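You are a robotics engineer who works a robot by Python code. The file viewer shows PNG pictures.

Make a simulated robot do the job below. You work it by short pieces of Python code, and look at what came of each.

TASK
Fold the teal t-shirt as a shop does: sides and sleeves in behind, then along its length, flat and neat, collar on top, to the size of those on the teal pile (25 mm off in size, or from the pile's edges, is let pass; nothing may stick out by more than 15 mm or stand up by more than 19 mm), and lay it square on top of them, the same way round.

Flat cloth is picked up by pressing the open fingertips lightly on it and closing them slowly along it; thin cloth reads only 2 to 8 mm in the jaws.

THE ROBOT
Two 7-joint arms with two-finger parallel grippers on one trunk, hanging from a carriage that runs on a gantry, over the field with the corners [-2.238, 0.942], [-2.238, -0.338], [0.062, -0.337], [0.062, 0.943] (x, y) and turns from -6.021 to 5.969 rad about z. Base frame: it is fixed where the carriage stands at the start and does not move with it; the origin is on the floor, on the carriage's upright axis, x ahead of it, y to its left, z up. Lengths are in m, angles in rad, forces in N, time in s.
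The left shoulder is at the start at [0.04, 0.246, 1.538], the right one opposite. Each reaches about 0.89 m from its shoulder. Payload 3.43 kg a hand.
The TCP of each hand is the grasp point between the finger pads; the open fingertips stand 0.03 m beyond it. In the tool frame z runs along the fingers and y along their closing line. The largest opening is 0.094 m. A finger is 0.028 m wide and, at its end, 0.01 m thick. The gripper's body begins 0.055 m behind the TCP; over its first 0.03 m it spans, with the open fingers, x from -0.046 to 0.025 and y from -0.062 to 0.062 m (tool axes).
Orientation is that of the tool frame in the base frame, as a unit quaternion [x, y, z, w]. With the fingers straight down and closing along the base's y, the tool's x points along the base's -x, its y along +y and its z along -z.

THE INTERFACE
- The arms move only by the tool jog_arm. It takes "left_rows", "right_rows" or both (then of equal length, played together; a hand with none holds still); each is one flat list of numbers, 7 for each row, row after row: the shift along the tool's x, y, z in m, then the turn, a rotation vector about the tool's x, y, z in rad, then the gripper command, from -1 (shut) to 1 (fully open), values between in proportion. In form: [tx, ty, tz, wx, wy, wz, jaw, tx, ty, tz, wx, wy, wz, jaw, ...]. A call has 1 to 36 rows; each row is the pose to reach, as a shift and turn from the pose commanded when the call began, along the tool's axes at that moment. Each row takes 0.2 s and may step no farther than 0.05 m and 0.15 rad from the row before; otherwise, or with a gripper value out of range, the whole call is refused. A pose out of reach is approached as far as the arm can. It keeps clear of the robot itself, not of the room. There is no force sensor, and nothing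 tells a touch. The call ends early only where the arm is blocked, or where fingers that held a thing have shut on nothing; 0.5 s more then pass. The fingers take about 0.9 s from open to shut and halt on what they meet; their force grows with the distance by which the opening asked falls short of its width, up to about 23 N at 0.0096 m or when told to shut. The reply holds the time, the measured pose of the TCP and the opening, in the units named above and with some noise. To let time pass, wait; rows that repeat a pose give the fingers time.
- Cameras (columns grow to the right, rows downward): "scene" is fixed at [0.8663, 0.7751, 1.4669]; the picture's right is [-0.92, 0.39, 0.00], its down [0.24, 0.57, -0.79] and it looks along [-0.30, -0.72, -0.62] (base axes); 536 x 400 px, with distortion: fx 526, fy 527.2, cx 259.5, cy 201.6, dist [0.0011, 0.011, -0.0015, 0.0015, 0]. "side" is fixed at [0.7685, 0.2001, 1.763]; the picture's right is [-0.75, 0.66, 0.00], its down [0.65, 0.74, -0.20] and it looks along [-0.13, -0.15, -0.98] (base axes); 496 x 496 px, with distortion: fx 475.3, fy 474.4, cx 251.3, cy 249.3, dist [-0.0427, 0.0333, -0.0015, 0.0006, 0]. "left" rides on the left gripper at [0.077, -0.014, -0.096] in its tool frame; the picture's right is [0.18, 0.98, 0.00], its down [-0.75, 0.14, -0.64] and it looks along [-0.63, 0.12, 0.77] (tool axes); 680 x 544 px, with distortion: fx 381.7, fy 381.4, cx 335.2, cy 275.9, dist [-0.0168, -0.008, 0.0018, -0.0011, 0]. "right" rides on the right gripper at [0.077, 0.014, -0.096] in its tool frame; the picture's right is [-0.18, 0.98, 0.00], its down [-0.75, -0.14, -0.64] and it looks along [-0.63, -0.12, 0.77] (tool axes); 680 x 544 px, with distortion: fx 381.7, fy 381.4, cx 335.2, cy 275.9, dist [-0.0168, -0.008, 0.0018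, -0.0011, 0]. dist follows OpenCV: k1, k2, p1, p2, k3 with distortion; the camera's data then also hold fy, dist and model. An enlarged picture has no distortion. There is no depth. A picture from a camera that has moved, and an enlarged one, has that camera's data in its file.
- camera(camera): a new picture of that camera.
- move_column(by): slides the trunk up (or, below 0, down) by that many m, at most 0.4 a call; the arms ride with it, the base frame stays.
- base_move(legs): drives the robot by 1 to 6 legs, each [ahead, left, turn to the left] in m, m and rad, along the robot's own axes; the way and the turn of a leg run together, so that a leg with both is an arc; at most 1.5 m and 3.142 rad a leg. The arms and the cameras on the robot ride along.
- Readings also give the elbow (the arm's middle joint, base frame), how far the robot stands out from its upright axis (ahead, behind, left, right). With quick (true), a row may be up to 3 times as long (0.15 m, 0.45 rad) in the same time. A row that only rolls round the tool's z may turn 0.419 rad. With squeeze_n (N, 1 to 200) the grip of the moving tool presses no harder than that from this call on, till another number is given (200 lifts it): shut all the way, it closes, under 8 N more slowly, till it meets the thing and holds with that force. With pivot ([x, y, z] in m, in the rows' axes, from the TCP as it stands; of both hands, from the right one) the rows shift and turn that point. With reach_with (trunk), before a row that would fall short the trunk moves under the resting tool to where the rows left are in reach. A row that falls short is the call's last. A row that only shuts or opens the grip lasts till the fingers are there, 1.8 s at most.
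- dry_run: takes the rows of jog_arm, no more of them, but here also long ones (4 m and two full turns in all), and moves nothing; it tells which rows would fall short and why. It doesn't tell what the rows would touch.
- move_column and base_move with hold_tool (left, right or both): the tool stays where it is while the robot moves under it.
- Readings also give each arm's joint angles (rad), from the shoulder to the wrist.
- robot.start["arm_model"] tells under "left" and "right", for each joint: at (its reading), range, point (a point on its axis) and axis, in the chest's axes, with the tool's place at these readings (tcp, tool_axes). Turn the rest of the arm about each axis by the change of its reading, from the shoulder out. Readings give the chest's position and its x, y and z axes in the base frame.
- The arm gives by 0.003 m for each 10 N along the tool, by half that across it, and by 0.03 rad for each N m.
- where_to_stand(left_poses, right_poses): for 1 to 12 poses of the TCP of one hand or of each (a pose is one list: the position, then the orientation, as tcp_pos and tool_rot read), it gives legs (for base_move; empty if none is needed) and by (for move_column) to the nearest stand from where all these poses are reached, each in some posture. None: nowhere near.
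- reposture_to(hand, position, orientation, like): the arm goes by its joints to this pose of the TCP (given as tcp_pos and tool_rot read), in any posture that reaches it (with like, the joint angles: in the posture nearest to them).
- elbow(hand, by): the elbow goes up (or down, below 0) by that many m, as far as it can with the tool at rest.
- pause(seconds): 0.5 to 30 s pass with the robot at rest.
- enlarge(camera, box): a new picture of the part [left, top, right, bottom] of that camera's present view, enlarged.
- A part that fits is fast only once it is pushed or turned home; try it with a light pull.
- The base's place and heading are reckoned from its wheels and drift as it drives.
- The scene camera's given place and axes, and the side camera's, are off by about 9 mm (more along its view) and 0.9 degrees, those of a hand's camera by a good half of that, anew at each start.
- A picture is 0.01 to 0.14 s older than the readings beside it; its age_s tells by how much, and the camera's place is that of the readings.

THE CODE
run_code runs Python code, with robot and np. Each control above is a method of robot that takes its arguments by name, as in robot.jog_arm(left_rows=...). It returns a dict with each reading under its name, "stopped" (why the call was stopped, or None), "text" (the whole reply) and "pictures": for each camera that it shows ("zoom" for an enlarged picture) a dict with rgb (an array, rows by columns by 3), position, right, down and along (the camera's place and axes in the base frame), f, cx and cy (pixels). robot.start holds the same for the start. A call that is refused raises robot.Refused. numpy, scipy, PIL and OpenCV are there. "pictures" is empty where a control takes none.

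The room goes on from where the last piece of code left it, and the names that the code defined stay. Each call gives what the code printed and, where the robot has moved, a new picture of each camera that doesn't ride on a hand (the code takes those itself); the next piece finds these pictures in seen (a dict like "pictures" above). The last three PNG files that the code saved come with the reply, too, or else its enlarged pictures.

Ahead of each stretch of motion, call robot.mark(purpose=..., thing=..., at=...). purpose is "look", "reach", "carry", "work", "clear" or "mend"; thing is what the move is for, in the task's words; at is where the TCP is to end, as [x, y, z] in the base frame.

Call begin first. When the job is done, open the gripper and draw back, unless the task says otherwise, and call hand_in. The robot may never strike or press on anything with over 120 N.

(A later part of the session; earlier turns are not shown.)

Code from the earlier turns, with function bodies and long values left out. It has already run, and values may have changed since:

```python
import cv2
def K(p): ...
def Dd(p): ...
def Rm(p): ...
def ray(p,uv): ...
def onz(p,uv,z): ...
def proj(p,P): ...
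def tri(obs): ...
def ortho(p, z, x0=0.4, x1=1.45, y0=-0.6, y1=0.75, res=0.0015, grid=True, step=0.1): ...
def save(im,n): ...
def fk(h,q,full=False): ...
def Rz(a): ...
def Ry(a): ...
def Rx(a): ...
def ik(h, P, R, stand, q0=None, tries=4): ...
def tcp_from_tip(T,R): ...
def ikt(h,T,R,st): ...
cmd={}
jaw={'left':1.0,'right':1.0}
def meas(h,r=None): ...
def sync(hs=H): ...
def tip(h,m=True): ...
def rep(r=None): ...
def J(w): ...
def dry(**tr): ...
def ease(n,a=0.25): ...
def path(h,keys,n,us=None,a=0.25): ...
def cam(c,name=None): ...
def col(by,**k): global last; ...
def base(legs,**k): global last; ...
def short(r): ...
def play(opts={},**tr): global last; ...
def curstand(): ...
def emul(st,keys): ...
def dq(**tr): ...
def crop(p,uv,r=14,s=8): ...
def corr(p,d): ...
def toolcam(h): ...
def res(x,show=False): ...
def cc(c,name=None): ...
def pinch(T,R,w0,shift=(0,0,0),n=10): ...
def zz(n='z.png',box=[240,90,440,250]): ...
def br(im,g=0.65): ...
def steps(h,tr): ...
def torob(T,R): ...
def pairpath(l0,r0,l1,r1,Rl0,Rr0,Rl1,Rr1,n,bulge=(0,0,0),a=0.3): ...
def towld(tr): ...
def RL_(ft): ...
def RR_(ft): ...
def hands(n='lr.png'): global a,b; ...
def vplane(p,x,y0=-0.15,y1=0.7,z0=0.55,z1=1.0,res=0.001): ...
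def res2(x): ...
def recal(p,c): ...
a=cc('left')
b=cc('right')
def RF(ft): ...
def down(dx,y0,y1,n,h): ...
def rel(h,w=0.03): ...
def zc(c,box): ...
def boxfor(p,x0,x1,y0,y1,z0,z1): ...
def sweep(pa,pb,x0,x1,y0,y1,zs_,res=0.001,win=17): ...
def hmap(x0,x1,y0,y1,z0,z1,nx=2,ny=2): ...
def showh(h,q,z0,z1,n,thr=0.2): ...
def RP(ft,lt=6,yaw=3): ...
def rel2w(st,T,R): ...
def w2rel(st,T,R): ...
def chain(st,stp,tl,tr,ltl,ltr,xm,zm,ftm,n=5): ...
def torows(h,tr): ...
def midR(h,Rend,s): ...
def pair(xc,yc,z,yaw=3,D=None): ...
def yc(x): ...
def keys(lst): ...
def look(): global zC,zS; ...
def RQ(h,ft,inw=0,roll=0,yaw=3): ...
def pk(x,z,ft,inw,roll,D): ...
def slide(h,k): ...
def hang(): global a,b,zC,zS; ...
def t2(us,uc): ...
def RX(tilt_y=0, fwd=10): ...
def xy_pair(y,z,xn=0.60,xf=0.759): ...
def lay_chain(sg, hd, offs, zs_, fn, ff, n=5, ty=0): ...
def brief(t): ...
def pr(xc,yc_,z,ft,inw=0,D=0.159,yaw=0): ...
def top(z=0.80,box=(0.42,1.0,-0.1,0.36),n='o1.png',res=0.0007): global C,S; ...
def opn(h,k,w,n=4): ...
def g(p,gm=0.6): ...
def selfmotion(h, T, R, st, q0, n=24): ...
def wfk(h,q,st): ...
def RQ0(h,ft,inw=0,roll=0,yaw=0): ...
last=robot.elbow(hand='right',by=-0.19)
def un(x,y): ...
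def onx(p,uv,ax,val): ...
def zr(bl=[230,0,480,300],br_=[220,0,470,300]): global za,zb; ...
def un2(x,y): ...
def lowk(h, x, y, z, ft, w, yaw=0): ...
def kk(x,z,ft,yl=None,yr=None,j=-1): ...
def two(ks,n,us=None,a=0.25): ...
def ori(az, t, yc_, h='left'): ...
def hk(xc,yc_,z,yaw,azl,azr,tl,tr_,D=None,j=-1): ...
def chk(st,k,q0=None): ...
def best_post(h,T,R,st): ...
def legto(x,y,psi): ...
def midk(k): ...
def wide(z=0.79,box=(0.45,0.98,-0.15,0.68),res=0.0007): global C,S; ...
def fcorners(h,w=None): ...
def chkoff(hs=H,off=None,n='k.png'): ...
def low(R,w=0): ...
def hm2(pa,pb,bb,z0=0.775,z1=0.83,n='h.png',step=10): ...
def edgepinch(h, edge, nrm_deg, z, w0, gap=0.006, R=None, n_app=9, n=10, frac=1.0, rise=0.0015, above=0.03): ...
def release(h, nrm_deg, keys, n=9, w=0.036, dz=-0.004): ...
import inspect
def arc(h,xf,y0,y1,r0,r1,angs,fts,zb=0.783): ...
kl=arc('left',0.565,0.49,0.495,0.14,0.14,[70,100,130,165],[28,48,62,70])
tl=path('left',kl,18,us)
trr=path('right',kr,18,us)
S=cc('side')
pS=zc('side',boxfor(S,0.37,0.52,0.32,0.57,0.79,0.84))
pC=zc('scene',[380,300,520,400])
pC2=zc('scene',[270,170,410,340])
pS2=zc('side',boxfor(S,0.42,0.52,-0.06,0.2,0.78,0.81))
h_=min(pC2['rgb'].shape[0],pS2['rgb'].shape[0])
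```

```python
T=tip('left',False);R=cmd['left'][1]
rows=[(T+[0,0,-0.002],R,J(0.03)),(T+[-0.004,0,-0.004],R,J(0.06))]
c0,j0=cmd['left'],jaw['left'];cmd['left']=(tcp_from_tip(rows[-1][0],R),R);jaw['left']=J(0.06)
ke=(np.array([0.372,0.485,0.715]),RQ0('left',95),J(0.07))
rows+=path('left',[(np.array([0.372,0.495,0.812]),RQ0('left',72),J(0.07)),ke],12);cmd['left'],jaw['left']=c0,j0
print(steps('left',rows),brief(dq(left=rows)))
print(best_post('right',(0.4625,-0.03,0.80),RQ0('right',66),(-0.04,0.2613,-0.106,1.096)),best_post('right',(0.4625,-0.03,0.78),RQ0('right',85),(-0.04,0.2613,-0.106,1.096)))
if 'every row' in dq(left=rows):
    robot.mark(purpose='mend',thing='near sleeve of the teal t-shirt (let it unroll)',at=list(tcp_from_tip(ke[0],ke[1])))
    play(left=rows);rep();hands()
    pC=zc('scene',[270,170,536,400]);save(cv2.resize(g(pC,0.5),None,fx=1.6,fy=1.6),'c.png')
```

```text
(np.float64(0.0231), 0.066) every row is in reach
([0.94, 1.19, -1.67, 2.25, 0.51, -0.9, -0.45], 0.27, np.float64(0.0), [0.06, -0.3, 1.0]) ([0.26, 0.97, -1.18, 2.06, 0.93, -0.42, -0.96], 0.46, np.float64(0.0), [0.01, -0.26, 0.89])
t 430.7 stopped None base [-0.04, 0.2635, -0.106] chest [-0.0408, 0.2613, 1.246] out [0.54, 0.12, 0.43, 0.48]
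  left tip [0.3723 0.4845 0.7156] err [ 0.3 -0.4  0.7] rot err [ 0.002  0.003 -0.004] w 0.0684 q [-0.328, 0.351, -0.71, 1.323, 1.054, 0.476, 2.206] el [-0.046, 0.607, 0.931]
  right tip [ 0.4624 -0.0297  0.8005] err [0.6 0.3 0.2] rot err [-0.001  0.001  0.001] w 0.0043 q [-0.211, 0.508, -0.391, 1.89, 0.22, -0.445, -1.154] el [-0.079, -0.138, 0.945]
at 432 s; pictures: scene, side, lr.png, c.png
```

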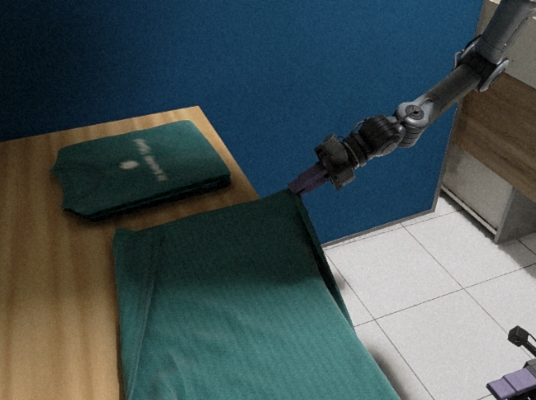

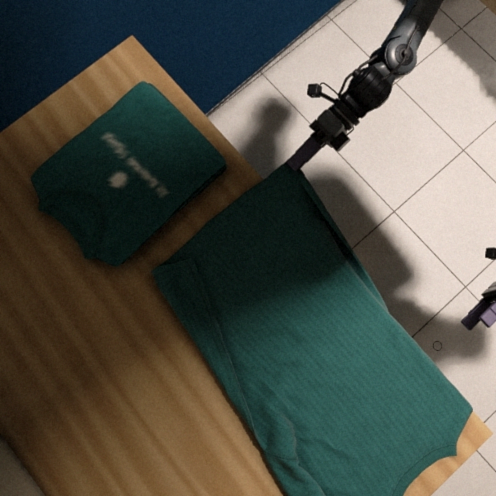

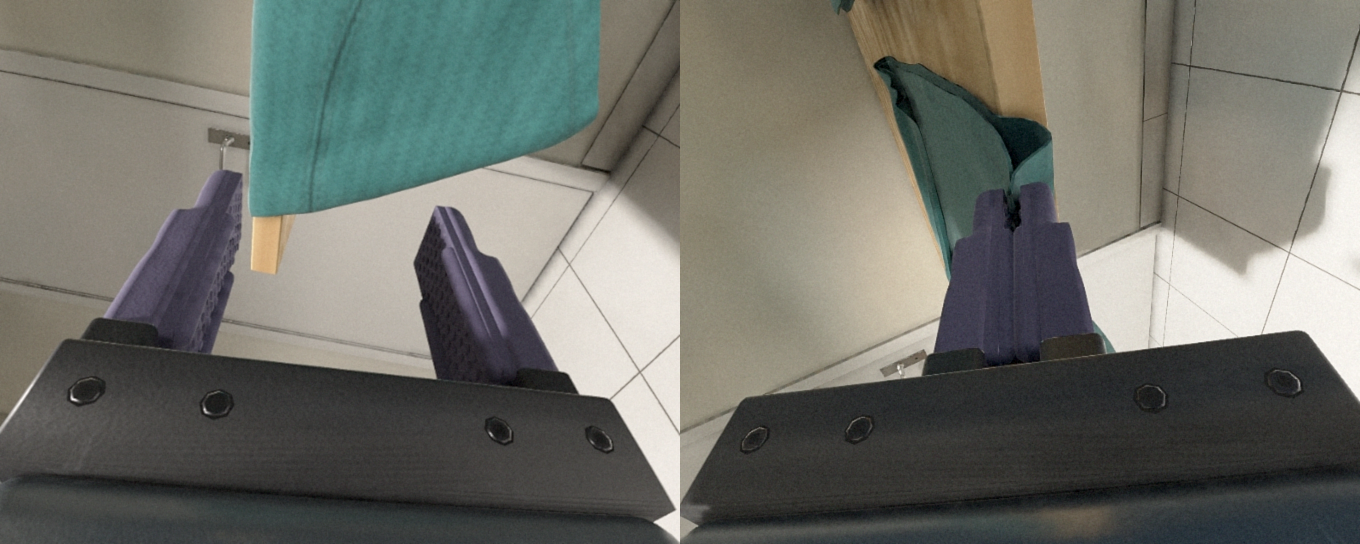

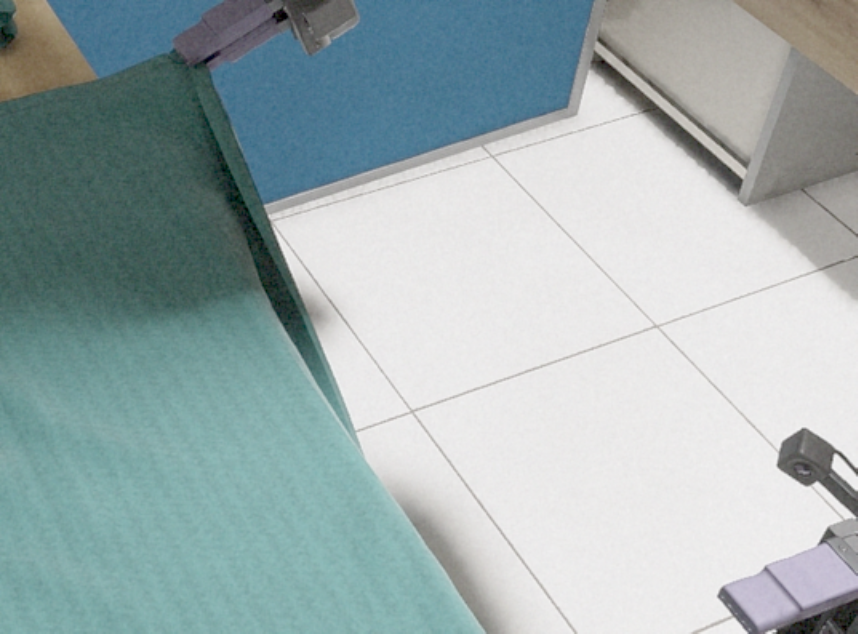

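```python
a0=a
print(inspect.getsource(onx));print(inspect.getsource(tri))
pz0=zc('left',[540,60,660,170]);save(g(pz0),'z0.png')
print(onx(a0,(598,113),0.51))
robot.mark(purpose='reach',thing='tip of the near sleeve of the teal t-shirt',at=list(meas('left')[0]+[0,0,-0.15]))
cr=cmd['right']
col(-0.15,hold_tool='right');rep();hands()
```

```text
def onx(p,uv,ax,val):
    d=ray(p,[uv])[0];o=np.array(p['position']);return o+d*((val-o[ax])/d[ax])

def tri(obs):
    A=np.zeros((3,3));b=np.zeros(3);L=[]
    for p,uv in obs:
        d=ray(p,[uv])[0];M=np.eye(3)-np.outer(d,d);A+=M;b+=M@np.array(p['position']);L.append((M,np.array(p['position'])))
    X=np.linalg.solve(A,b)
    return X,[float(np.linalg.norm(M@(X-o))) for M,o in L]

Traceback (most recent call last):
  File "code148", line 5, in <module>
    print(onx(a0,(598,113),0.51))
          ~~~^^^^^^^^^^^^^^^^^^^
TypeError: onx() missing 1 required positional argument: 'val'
at 432 s; pictures: z0.png
```

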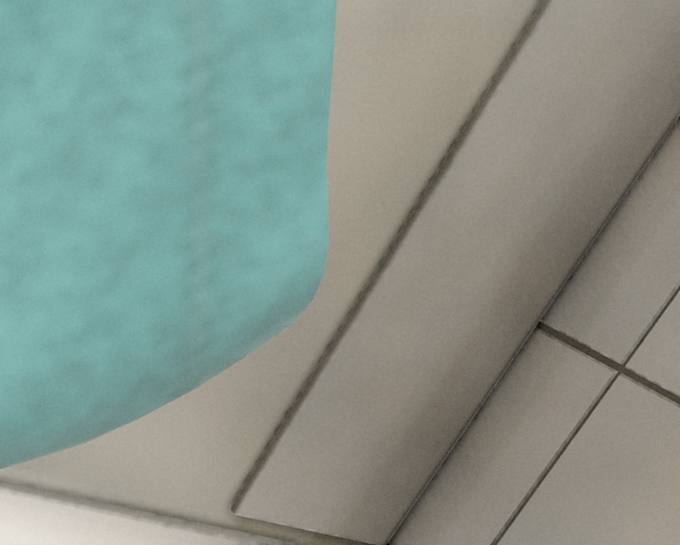

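```python
print(onx(a0,(597,113),0,0.51))
robot.mark(purpose='reach',thing='tip of the near sleeve of the teal t-shirt',at=list(meas('left')[0]+[0,0,-0.15]))
cr=cmd['right']
col(-0.15,hold_tool='right');rep();hands()
```

```text
[0.51       0.45161516 0.56294156]
col None
t 434.4 stopped None base [-0.04, 0.2635, -0.106] chest [-0.0408, 0.2612, 1.0962] out [0.54, 0.12, 0.43, 0.51]
  left tip [0.3722 0.4845 0.5662] err [0. 0. 0.] rot err [0. 0. 0.] w 0.0684 q [-0.321, 0.351, -0.721, 1.312, 1.072, 0.48, 2.22] el [-0.044, 0.607, 0.78]
  right tip [ 0.4622 -0.0297  0.8016] err [0. 0. 0.] rot err [0. 0. 0.] w 0.0043 q [-0.166, 0.599, -0.243, 2.257, 0.019, -0.838, -0.997] el [-0.064, -0.17, 0.811]
at 435 s; pictures: scene, side, lr.png
```

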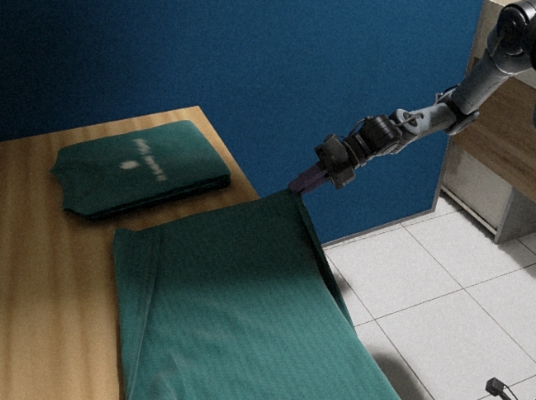

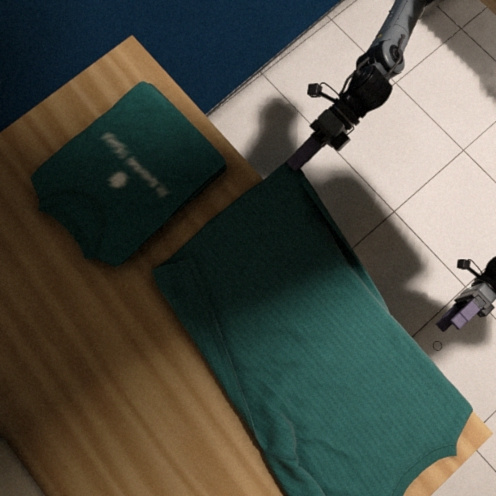

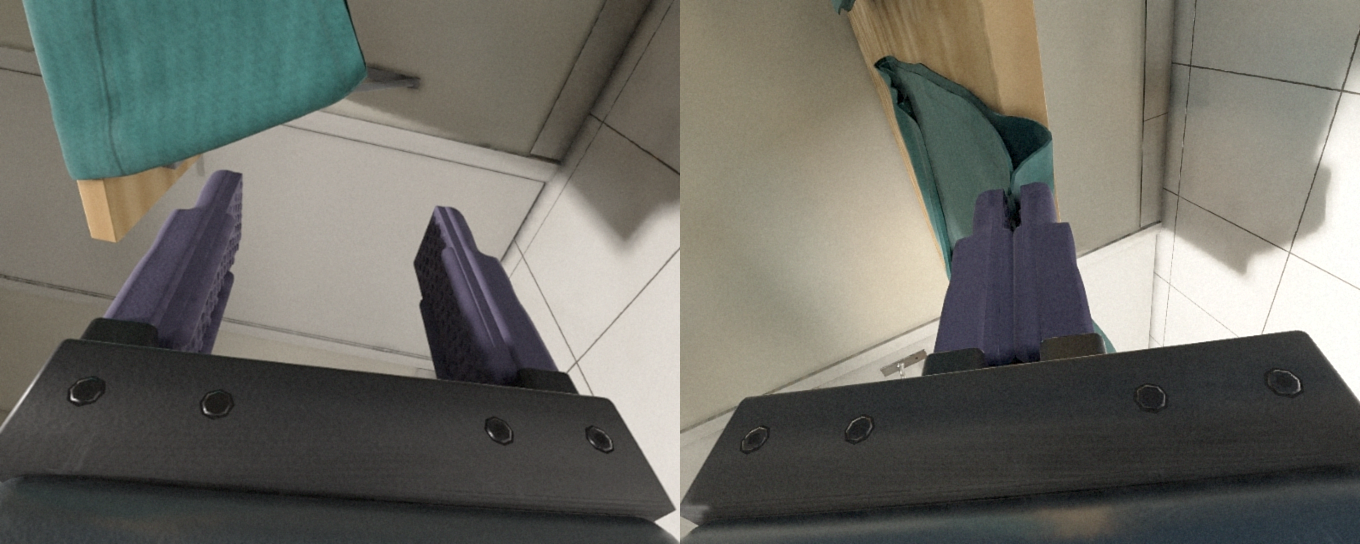

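```python
pz1=zc('left',[290,0,410,110]);save(g(pz1),'z.png')
print(tri([(a0,(597,116)),(a,(364,80))]))
print(tri([(a0,(598,105)),(a,(366,70))]))
for x in (0.49,0.50,0.51):
    print(x,[onx(a0,uv,0,x).round(3) for uv in ((598,113),(600,2),(500,160),(400,195),(255,216))],[onx(a,uv,0,x).round(3) for uv in ((366,75),(346,2),(270,128),(80,180))])
```

```text
(array([0.50468219, 0.45728886, 0.56420204]), [0.004823867829132347, 0.004823867829132238])
(array([0.51000222, 0.45226392, 0.5641995 ]), [0.00514267705606496, 0.005142677056064819])
0.49 [array([0.49 , 0.448, 0.574]), array([0.49 , 0.399, 0.604]), array([0.49 , 0.487, 0.617]), array([0.49 , 0.525, 0.672]), array([0.49 , 0.565, 0.771])] [array([0.49 , 0.456, 0.564]), array([0.49 , 0.424, 0.582]), array([0.49 , 0.498, 0.616]), array([0.49 , 0.564, 0.753])]
0.5 [array([0.5  , 0.45 , 0.568]), array([0.5  , 0.398, 0.599]), array([0.5  , 0.491, 0.613]), array([0.5 , 0.53, 0.67]), array([0.5  , 0.571, 0.774])] [array([0.5  , 0.458, 0.563]), array([0.5  , 0.425, 0.582]), array([0.5  , 0.502, 0.618]), array([0.5  , 0.571, 0.76 ])]
0.51 [array([0.51 , 0.451, 0.562]), array([0.51 , 0.398, 0.594]), array([0.51 , 0.494, 0.609]), array([0.51 , 0.535, 0.668]), array([0.51 , 0.577, 0.776])] [array([0.51 , 0.46 , 0.563]), array([0.51 , 0.425, 0.583]), array([0.51 , 0.506, 0.62 ]), array([0.51 , 0.577, 0.768])]
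at 435 s; pictures: z.png
```

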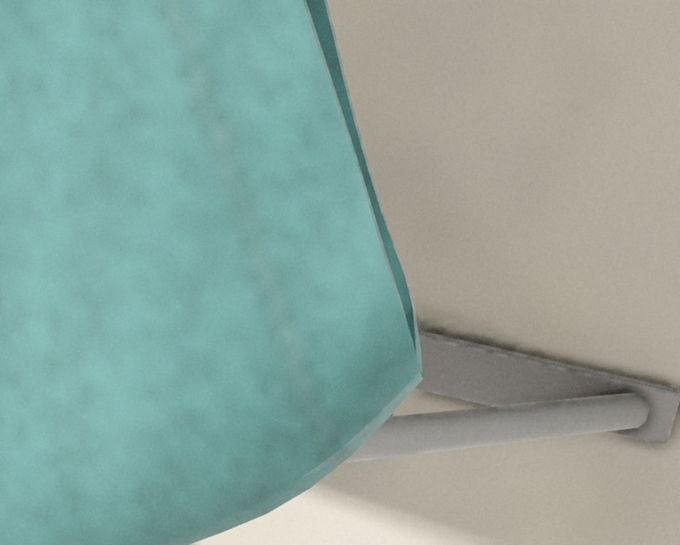

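```python
for FT in (122,118,115):
    y=0.449;w=0.075
    k0=lowk('left',0.45,0.468,0.528,110,w);k1=lowk('left',0.505,y,0.546,FT,w);k2=lowk('left',0.538,y,0.572,FT,w);k3=lowk('left',0.538,y,0.584,FT,w)
    t=path('left',[k0,k1,k2,k3],16)
    print(FT,steps('left',t),dq(left=t)[:420].replace('\n',' | '))
```

```text
122 (np.float64(0.0162), 0.054) every row is in reach
118 (np.float64(0.0165), 0.054) every row is in reach
115 (np.float64(0.0166), 0.055) every row is in reach
at 435 s; pictures: scene, side
```

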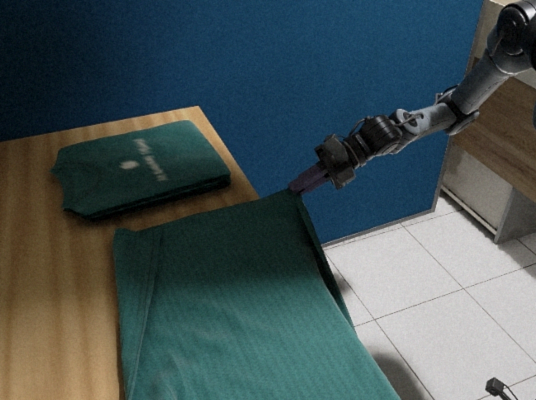

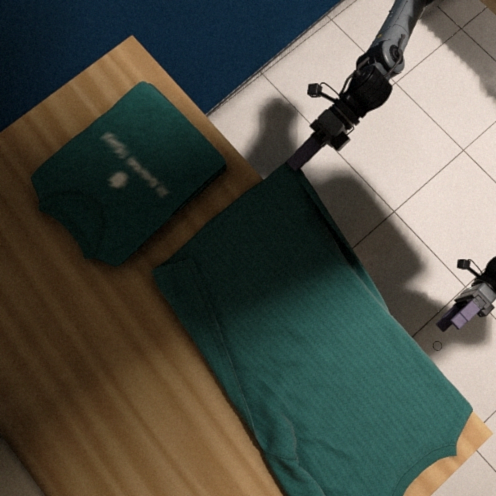

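```python
FT=122;y=0.450;w=0.075
k0=lowk('left',0.45,0.468,0.528,110,w);k1=lowk('left',0.505,y,0.546,FT,w);k2=lowk('left',0.535,y,0.571,FT,w);k3=lowk('left',0.535,y,0.580,FT,w)
t=path('left',[k0,k1,k2,k3],13)
robot.mark(purpose='reach',thing='tip of the near sleeve of the teal t-shirt',at=list(tcp_from_tip(k3[0],k3[1])))
play(left=t);rep();hands()
```

```text
t 437.6 stopped None base [-0.04, 0.2635, -0.106] chest [-0.0406, 0.2612, 1.0957] out [0.56, 0.09, 0.31, 0.51]
  left tip [0.5157 0.4501 0.6108] err [ 0.6  0.  -1. ] rot err [-0.     0.     0.005] w 0.0734 q [0.208, -0.089, -0.075, 0.518, 0.721, 1.365, 2.11] el [0.121, 0.459, 0.772]
  right tip [ 0.4624 -0.0297  0.8006] err [ 0.2  0.  -1. ] rot err [0. 0. 0.] w 0.0043 q [-0.166, 0.599, -0.243, 2.257, 0.019, -0.838, -0.997] el [-0.064, -0.17, 0.811]
at 438 s; pictures: scene, side, lr.png
```

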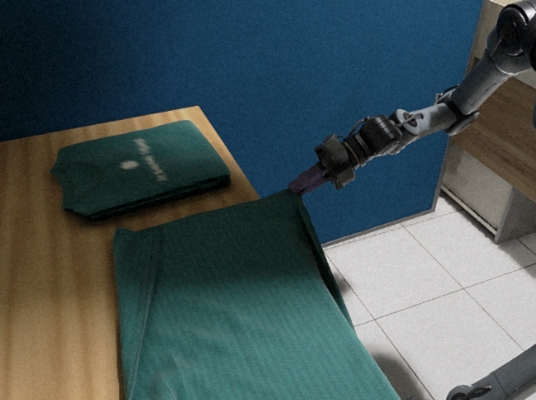

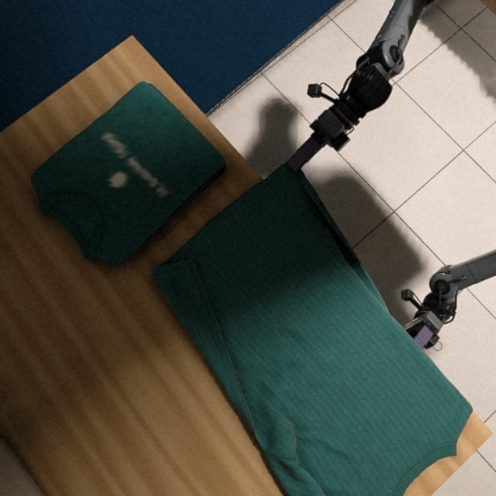

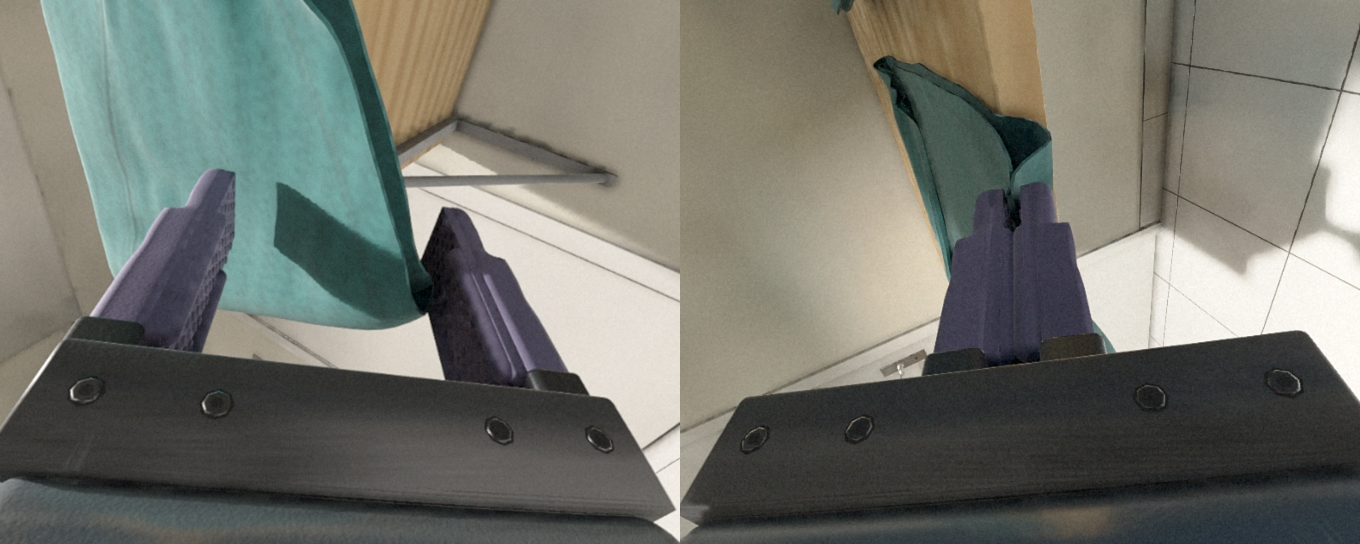

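```python
y=0.457
rows=[lowk('left',0.538,0.4545,0.579,FT,0.075),lowk('left',0.541,y,0.582,FT,0.075)]
ws=np.linspace(0.075,0,11)[1:]
for i,w in enumerate(ws):
    u=(i+1)/len(ws)
    rows.append(lowk('left',0.541-0.030*u,y,0.585+0.018*u**0.7,FT,max(w,0.003)))
rows+=[rows[-1]]*2
print(steps('left',rows),brief(dq(left=rows)))
robot.mark(purpose='reach',thing='tip of the near sleeve of the teal t-shirt',at=list(tcp_from_tip(rows[-1][0],rows[-1][1])))
play(left=rows);rep();hands()
```

```text
(np.float64(0.0055), 0.0) every row is in reach
t 441.1 stopped None base [-0.04, 0.2635, -0.106] chest [-0.0408, 0.2613, 1.0957] out [0.54, 0.09, 0.31, 0.51]
  left tip [0.5105 0.4576 0.603 ] err [ 0.3  0.6 -1.3] rot err [-0.001  0.    -0.001] w 0.0133 q [0.213, -0.08, -0.044, 0.485, 0.672, 1.405, 2.089] el [0.124, 0.462, 0.772]
  right tip [ 0.4622 -0.0296  0.8006] err [ 0.   0.1 -1. ] rot err [0. 0. 0.] w 0.0043 q [-0.166, 0.599, -0.243, 2.257, 0.019, -0.838, -0.997] el [-0.064, -0.17, 0.811]
at 441 s; pictures: scene, side, lr.png
```

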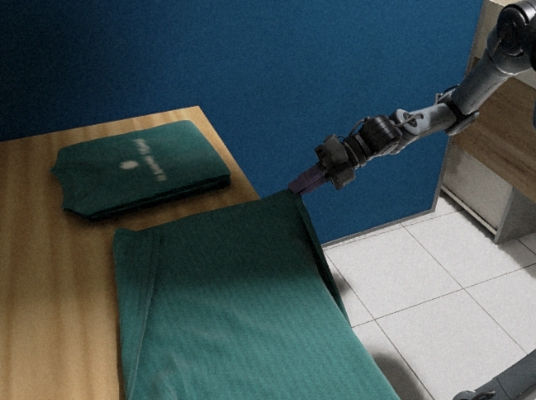

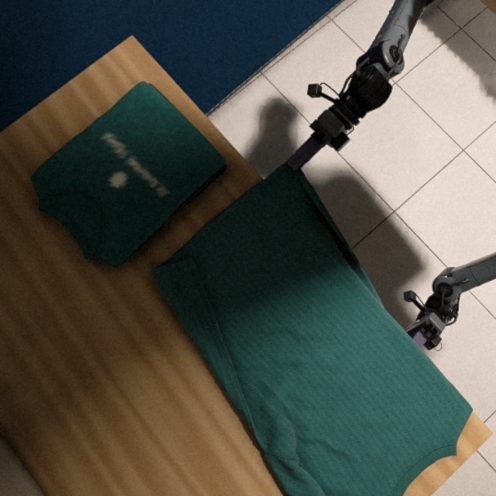

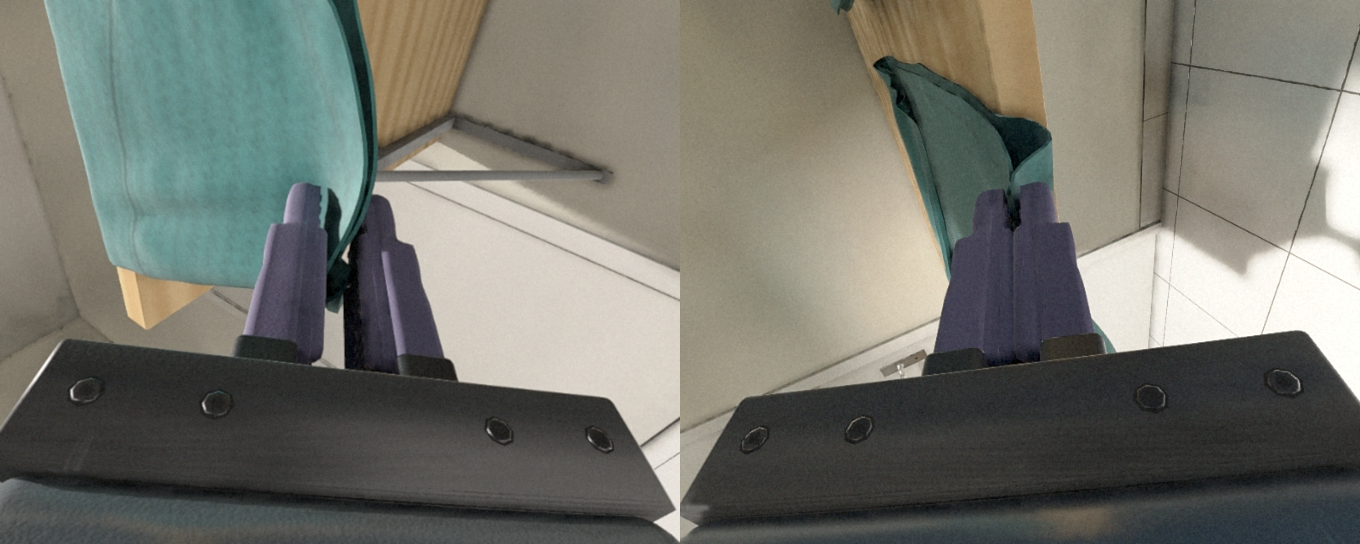

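```python
pz1=zc('left',[270,160,430,340]);save(g(pz1,0.5),'z.png')
r=robot.camera(camera='left');print({k:v for k,v in r.items() if 'grip' in k or k=='time'})
print(last['text'][:1500])
```

```text
{}
time: 441.1
left_tcp_pos: [0.4851, 0.4576, 0.5871]
left_tool_rot: [0.343, -0.343, 0.619, -0.618]
left_grip_width: 0.0133
left_joint angles: [0.213, -0.08, -0.044, 0.485, 0.672, 1.405, 2.089]
left_elbow: [0.124, 0.462, 0.772]
right_tcp_pos: [0.4348, -0.0297, 0.8128]
right_tool_rot: [0.593, -0.593, 0.384, -0.386]
right_grip_width: 0.0043
right_joint angles: [-0.166, 0.599, -0.243, 2.257, 0.019, -0.838, -0.997]
right_elbow: [-0.064, -0.17, 0.811]
left joints allow a turn about the tool's z of: [5.236, -2.269]
trunk travel left (down, up): [-0.249, 0.532]
robot x, y, heading: [-0.04, 0.2635, -0.106]
stands out: [0.54, 0.09, 0.31, 0.51]
chest position: [-0.0408, 0.2613, 1.0957]
chest axes: [[0.9943, -0.107, 0.0], [0.107, 0.9943, 0.0], [0.0, 0.0, 1.0]]
at 442 s; pictures: z.png
```

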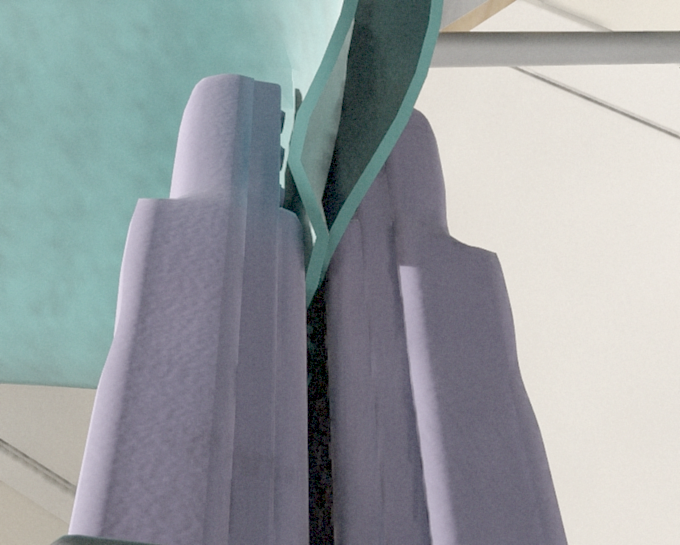

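```python
T=tip('right',False);R=cmd['right'][1]
rows=[(T+[0,0,-0.002],R,J(0.03)),(T+[-0.004,0,-0.004],R,J(0.055))]
c0,j0=cmd['right'],jaw['right'];cmd['right']=(tcp_from_tip(rows[-1][0],R),R);jaw['right']=J(0.055)
ke=lowk('right',0.462,-0.03,0.668,116,0.06)
rows+=path('right',[(np.array([0.42,-0.03,0.785]),RQ0('right',78),J(0.06)),ke],13);cmd['right'],jaw['right']=c0,j0
print(steps('right',rows),brief(dq(right=rows)))
if 'every row' in dq(right=rows):
    robot.mark(purpose='mend',thing='near hem corner of the teal t-shirt (grip it flat)',at=list(tcp_from_tip(ke[0],ke[1])))
    play(right=rows);rep();hands()
```

```text
(np.float64(0.0191), 0.092) every row is in reach
t 445.8 stopped None base [-0.04, 0.2635, -0.106] chest [-0.0407, 0.2613, 1.0957] out [0.54, 0.09, 0.31, 0.39]
  left tip [0.5106 0.4575 0.6031] err [ 0.4  0.5 -1.2] rot err [-0.001  0.    -0.001] w 0.0068 q [0.213, -0.082, -0.042, 0.483, 0.67, 1.407, 2.089] el [0.124, 0.462, 0.772]
  right tip [ 0.4488 -0.0305  0.6942] err [ 0.  -0.5 -0.9] rot err [-0.    -0.006 -0.   ] w 0.0605 q [-0.166, 0.246, -0.36, 1.382, 0.492, 0.801, -1.18] el [-0.061, -0.056, 0.764]
at 446 s; pictures: scene, side, lr.png
```

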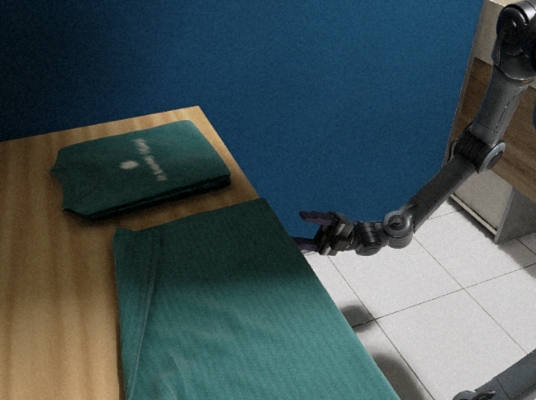

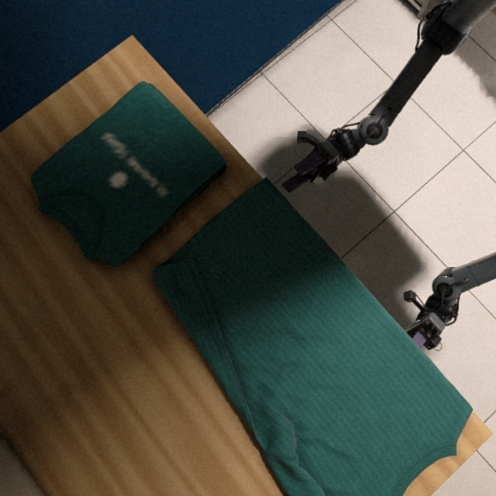

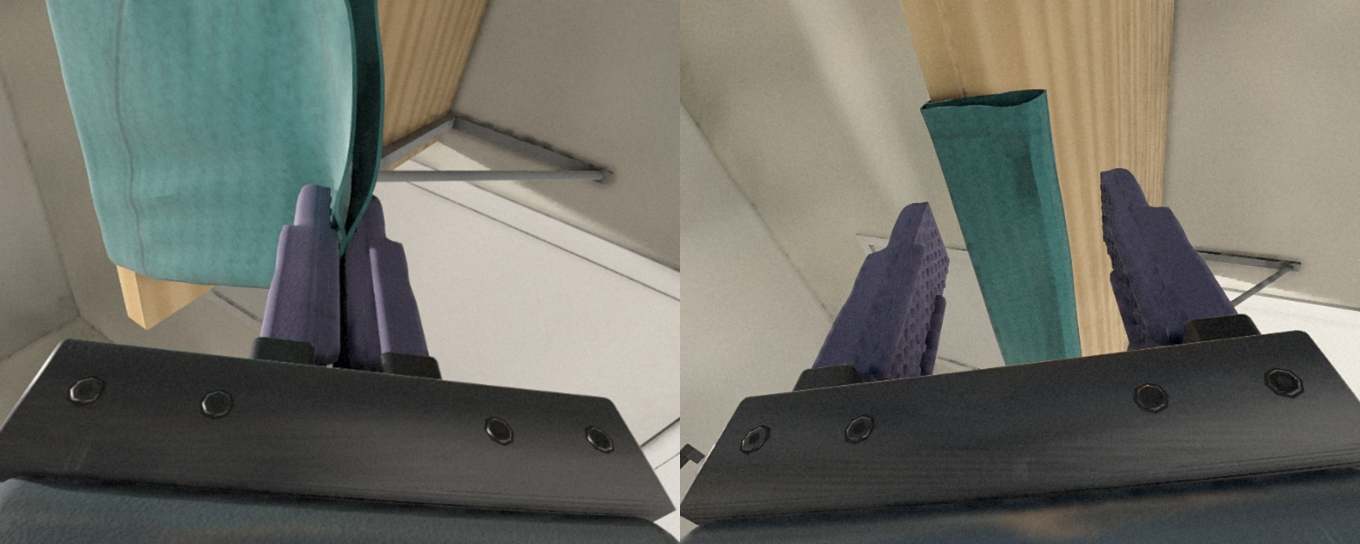

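```python
pz1=zc('right',[220,70,420,230]);save(g(pz1,0.5),'z.png')
for x in (0.495,0.505,0.515):
    print(x,[onx(b,uv,0,x).round(3) for uv in ((366,90),(385,210),(400,355),(241,107))])
S=cc('side');pS=zc('side',boxfor(S,0.47,0.56,-0.08,0.05,0.70,0.79));save(g(pS,0.5),'o1.png')
print([proj(pS,np.array([[x,-0.045,0.703]])).round(0) for x in (0.49,0.50,0.51)])
```

```text
0.495 [array([ 0.495, -0.062,  0.697]), array([ 0.495, -0.006,  0.695]), array([0.495, 0.109, 0.696]), array([ 0.495, -0.058,  0.765])]
0.505 [array([ 0.505, -0.06 ,  0.702]), array([0.505, 0.   , 0.7  ]), array([0.505, 0.123, 0.701]), array([ 0.505, -0.055,  0.774])]
0.515 [array([ 0.515, -0.057,  0.706]), array([0.515, 0.007, 0.704]), array([0.515, 0.137, 0.705]), array([ 0.515, -0.052,  0.783])]
[array([[234., 198.]]), array([[216., 213.]]), array([[197., 228.]])]
at 446 s; pictures: z.png, o1.png
```

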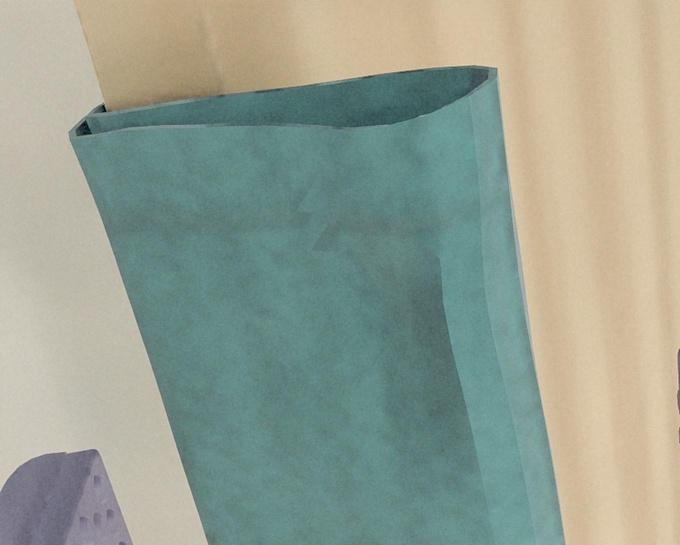

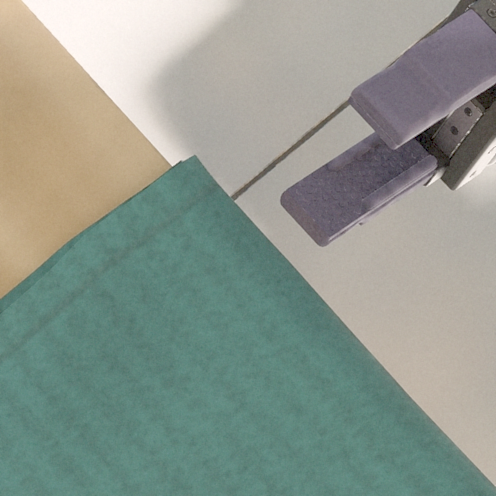

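```python
y=-0.036;FT=122;w=0.07
k1=lowk('right',0.508,y,0.687,FT,w);k2=lowk('right',0.539,y,0.712,FT,w);k3=lowk('right',0.539,y,0.720,FT,w)
rows=path('right',[k1,k2,k3],8)
ws=np.linspace(w,0,11)[1:]
for i,w_ in enumerate(ws):
    u=(i+1)/len(ws)
    rows.append(lowk('right',0.539-0.036*u,y,0.722+0.016*u**1.2,FT,max(w_,0.003)))
rows+=[rows[-1]]*3
print(steps('right',rows),brief(dq(right=rows)))
if 'every row' in dq(right=rows):
    robot.mark(purpose='reach',thing='near hem corner of the teal t-shirt',at=list(tcp_from_tip(rows[-1][0],rows[-1][1])))
    play(right=rows);rep();hands();zz()
```

```text
(np.float64(0.0169), 0.034) every row is in reach
t 450.4 stopped None base [-0.04, 0.2635, -0.106] chest [-0.0408, 0.2613, 1.0957] out [0.58, 0.09, 0.31, 0.38]
  left tip [0.5105 0.4576 0.6031] err [ 0.3  0.6 -1.2] rot err [-0.001  0.    -0.001] w 0.0068 q [0.213, -0.08, -0.042, 0.483, 0.67, 1.407, 2.089] el [0.124, 0.462, 0.772]
  right tip [ 0.5026 -0.0364  0.7383] err [ 0.4 -0.5 -1.1] rot err [-0.003 -0.002  0.   ] w 0.0065 q [-0.014, 0.22, -0.351, 1.309, 0.478, 0.822, -1.171] el [-0.01, -0.054, 0.762]
at 451 s; pictures: scene, side, lr.png, z.png
```

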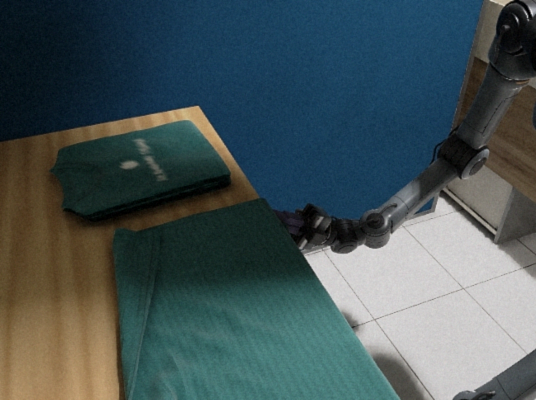

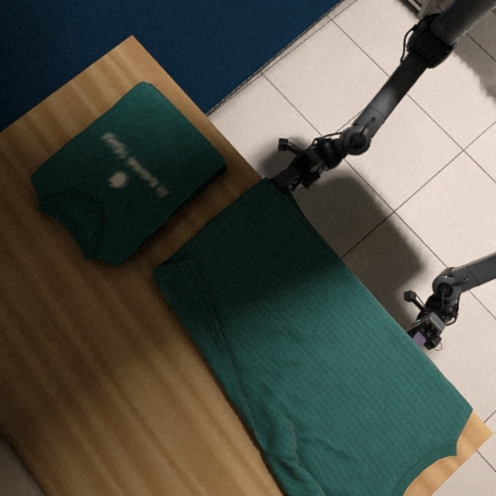

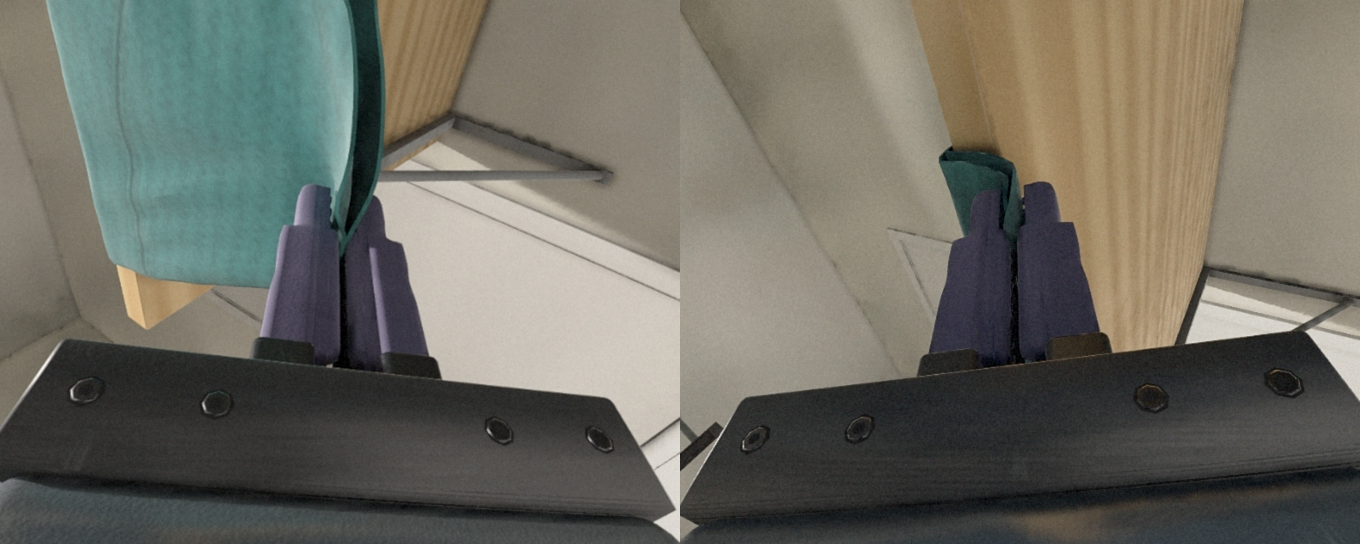

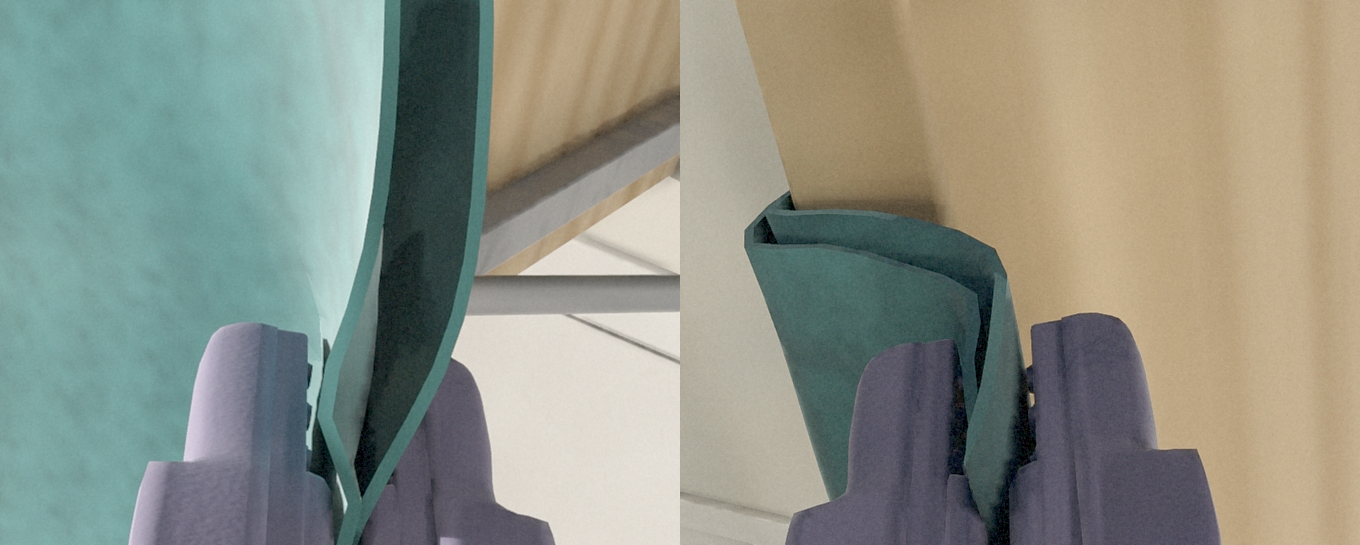

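```python
rep()
for st in ((0.06,0.2613,-0.106,1.296),(0.06,0.2613,-0.106,1.256),(0.03,0.2613,-0.2,1.276),(0.06,0.2613,-0.2,1.276)):
    print(st)
    for h,T,ft in (('left',(0.75,0.457,0.795),0),('left',(0.75,0.457,0.795),-10),('left',(0.68,0.457,0.94),30),('left',(0.56,0.457,0.98),65),('right',(0.62,-0.036,0.795),0),('right',(0.62,-0.036,0.795),-10),('right',(0.56,-0.036,0.86),45)):
        print('  ',h,T,ft,best_post(h,T,RQ0(h,ft),st)[1:])
```

```text
t 450.4 stopped None base [-0.04, 0.2635, -0.106] chest [-0.0408, 0.2613, 1.0957] out [0.58, 0.09, 0.31, 0.38]
  left tip [0.5105 0.4576 0.6031] err [ 0.3  0.6 -1.2] rot err [-0.001  0.    -0.001] w 0.0068 q [0.213, -0.08, -0.042, 0.483, 0.67, 1.407, 2.089] el [0.124, 0.462, 0.772]
  right tip [ 0.5026 -0.0364  0.7383] err [ 0.4 -0.5 -1.1] rot err [-0.003 -0.002  0.   ] w 0.0065 q [-0.014, 0.22, -0.351, 1.309, 0.478, 0.822, -1.171] el [-0.01, -0.054, 0.762]
(0.06, 0.2613, -0.106, 1.296)
   left (0.75, 0.457, 0.795) 0 (0.48, np.float64(0.0), [0.41, 0.5, 1.1])
   left (0.75, 0.457, 0.795) -10 (0.15, np.float64(0.0106), [0.44, 0.48, 1.16])
   left (0.68, 0.457, 0.94) 30 (0.43, np.float64(0.0), [0.25, 0.52, 0.98])
   left (0.56, 0.457, 0.98) 65 (0.19, np.float64(0.0), [0.16, 0.72, 1.04])
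   right (0.62, -0.036, 0.795) 0 (0.38, np.float64(0.0), [0.29, -0.03, 1.03])
   right (0.62, -0.036, 0.795) -10 (0.38, np.float64(0.0), [0.34, -0.04, 1.09])
   right (0.56, -0.036, 0.86) 45 (0.54, np.float64(0.0), [0.05, -0.09, 0.97])
(0.06, 0.2613, -0.106, 1.256)
   left (0.75, 0.457, 0.795) 0 (0.52, np.float64(0.0), [0.41, 0.51, 1.08])
   left (0.75, 0.457, 0.795) -10 (0.18, np.float64(0.0026), [0.44, 0.48, 1.13])
   left (0.68, 0.457, 0.94) 30 (0.33, np.float64(0.0), [0.26, 0.51, 0.95])
   left (0.56, 0.457, 0.98) 65 (0.1, np.float64(0.0001), [0.15, 0.7, 0.98])
   right (0.62, -0.036, 0.795) 0 (0.23, np.float64(0.0), [0.26, -0.01, 0.97])
   right (0.62, -0.036, 0.795) -10 (0.14, np.float64(0.0001), [0.3, -0.01, 1.0])
   right (0.56, -0.036, 0.86) 45 (0.46, np.float64(0.0), [0.08, -0.15, 0.96])
(0.03, 0.2613, -0.2, 1.276)
   left (0.75, 0.457, 0.795) 0 (0.55, np.float64(0.0), [0.4, 0.49, 1.08])
   left (0.75, 0.457, 0.795) -10 (0.15, np.float64(0.01), [0.43, 0.48, 1.15])
   left (0.68, 0.457, 0.94) 30 (0.39, np.float64(0.0), [0.25, 0.5, 0.96])
   left (0.56, 0.457, 0.98) 65 (0.16, np.float64(0.0001), [0.18, 0.73, 1.04])
   right (0.62, -0.036, 0.795) 0 (0.43, np.float64(0.0), [0.29, -0.05, 1.08])
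   right (0.62, -0.036, 0.795) -10 (0.34, np.float64(0.0), [0.31, -0.02, 1.1])
   right (0.56, -0.036, 0.86) 45 (0.66, np.float64(0.0), [0.11, -0.23, 1.06])
(0.06, 0.2613, -0.2, 1.276)
   left (0.75, 0.457, 0.795) 0 (0.54, np.float64(0.0), [0.42, 0.51, 1.07])
   left (0.75, 0.457, 0.795) -10 (0.42, np.float64(0.0), [0.44, 0.48, 1.1])
   left (0.68, 0.457, 0.94) 30 (0.36, np.float64(0.0), [0.26, 0.51, 0.95])
   left (0.56, 0.457, 0.98) 65 (0.08, np.float64(0.0001), [0.15, 0.7, 1.01])
   right (0.62, -0.036, 0.795) 0 (0.39, np.float64(0.0), [0.29, -0.03, 1.04])
   right (0.62, -0.036, 0.795) -10 (0.4, np.float64(0.0), [0.34, -0.04, 1.1])
   right (0.56, -0.036, 0.86) 45 (0.57, np.float64(0.0), [0.08, -0.17, 0.99])
at 451 s; pictures: none, as the robot has not moved
```

```python
YL,YR=0.4576,-0.036
def K(h,x,z,ft,y=None): return (np.array([x,(YL if h=='left' else YR) if y is None else y,z]),RQ0(h,ft),-1)
tl=path('left',[K('left',0.45,0.622,117),K('left',0.388,0.668,106)],9,[0.5,1])
trr=path('right',[K('right',0.479,0.755,107),K('right',0.468,0.79,88)],9,[0.5,1])
txt=dq(left=tl,right=trr);print(steps('left',tl),steps('right',trr),brief(txt))
if 'every row' in txt:
    robot.mark(purpose='work',thing='near side and sleeve of the teal t-shirt (fold in)',at=[0.36,0.4576,0.84])
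    if play(left=tl,right=trr):
        col(0.18,hold_tool='right')
    rep()
    wide(0.79,(0.33,0.95,-0.15,0.68))
```

```text
(np.float64(0.0238), 0.054) (np.float64(0.0137), 0.094) every row is in reach
col None
t 456.1 stopped None base [-0.04, 0.2635, -0.106] chest [-0.0408, 0.2612, 1.2757] out [0.54, 0.14, 0.42, 0.43]
  left tip [0.3884 0.4577 0.8464] err [0. 0. 0.] rot err [0. 0. 0.] w 0.0068 q [-0.382, 0.342, -0.637, 1.59, 0.997, 0.555, 2.007] el [-0.062, 0.608, 0.964]
  right tip [ 0.4681 -0.0362  0.7887] err [0. 0. 0.] rot err [0. 0. 0.] w 0.0065 q [-0.183, 0.354, -0.415, 1.484, 0.374, 0.255, -1.204] el [-0.069, -0.089, 0.954]
at 458 s; pictures: scene, side, o1.png, c.png
```

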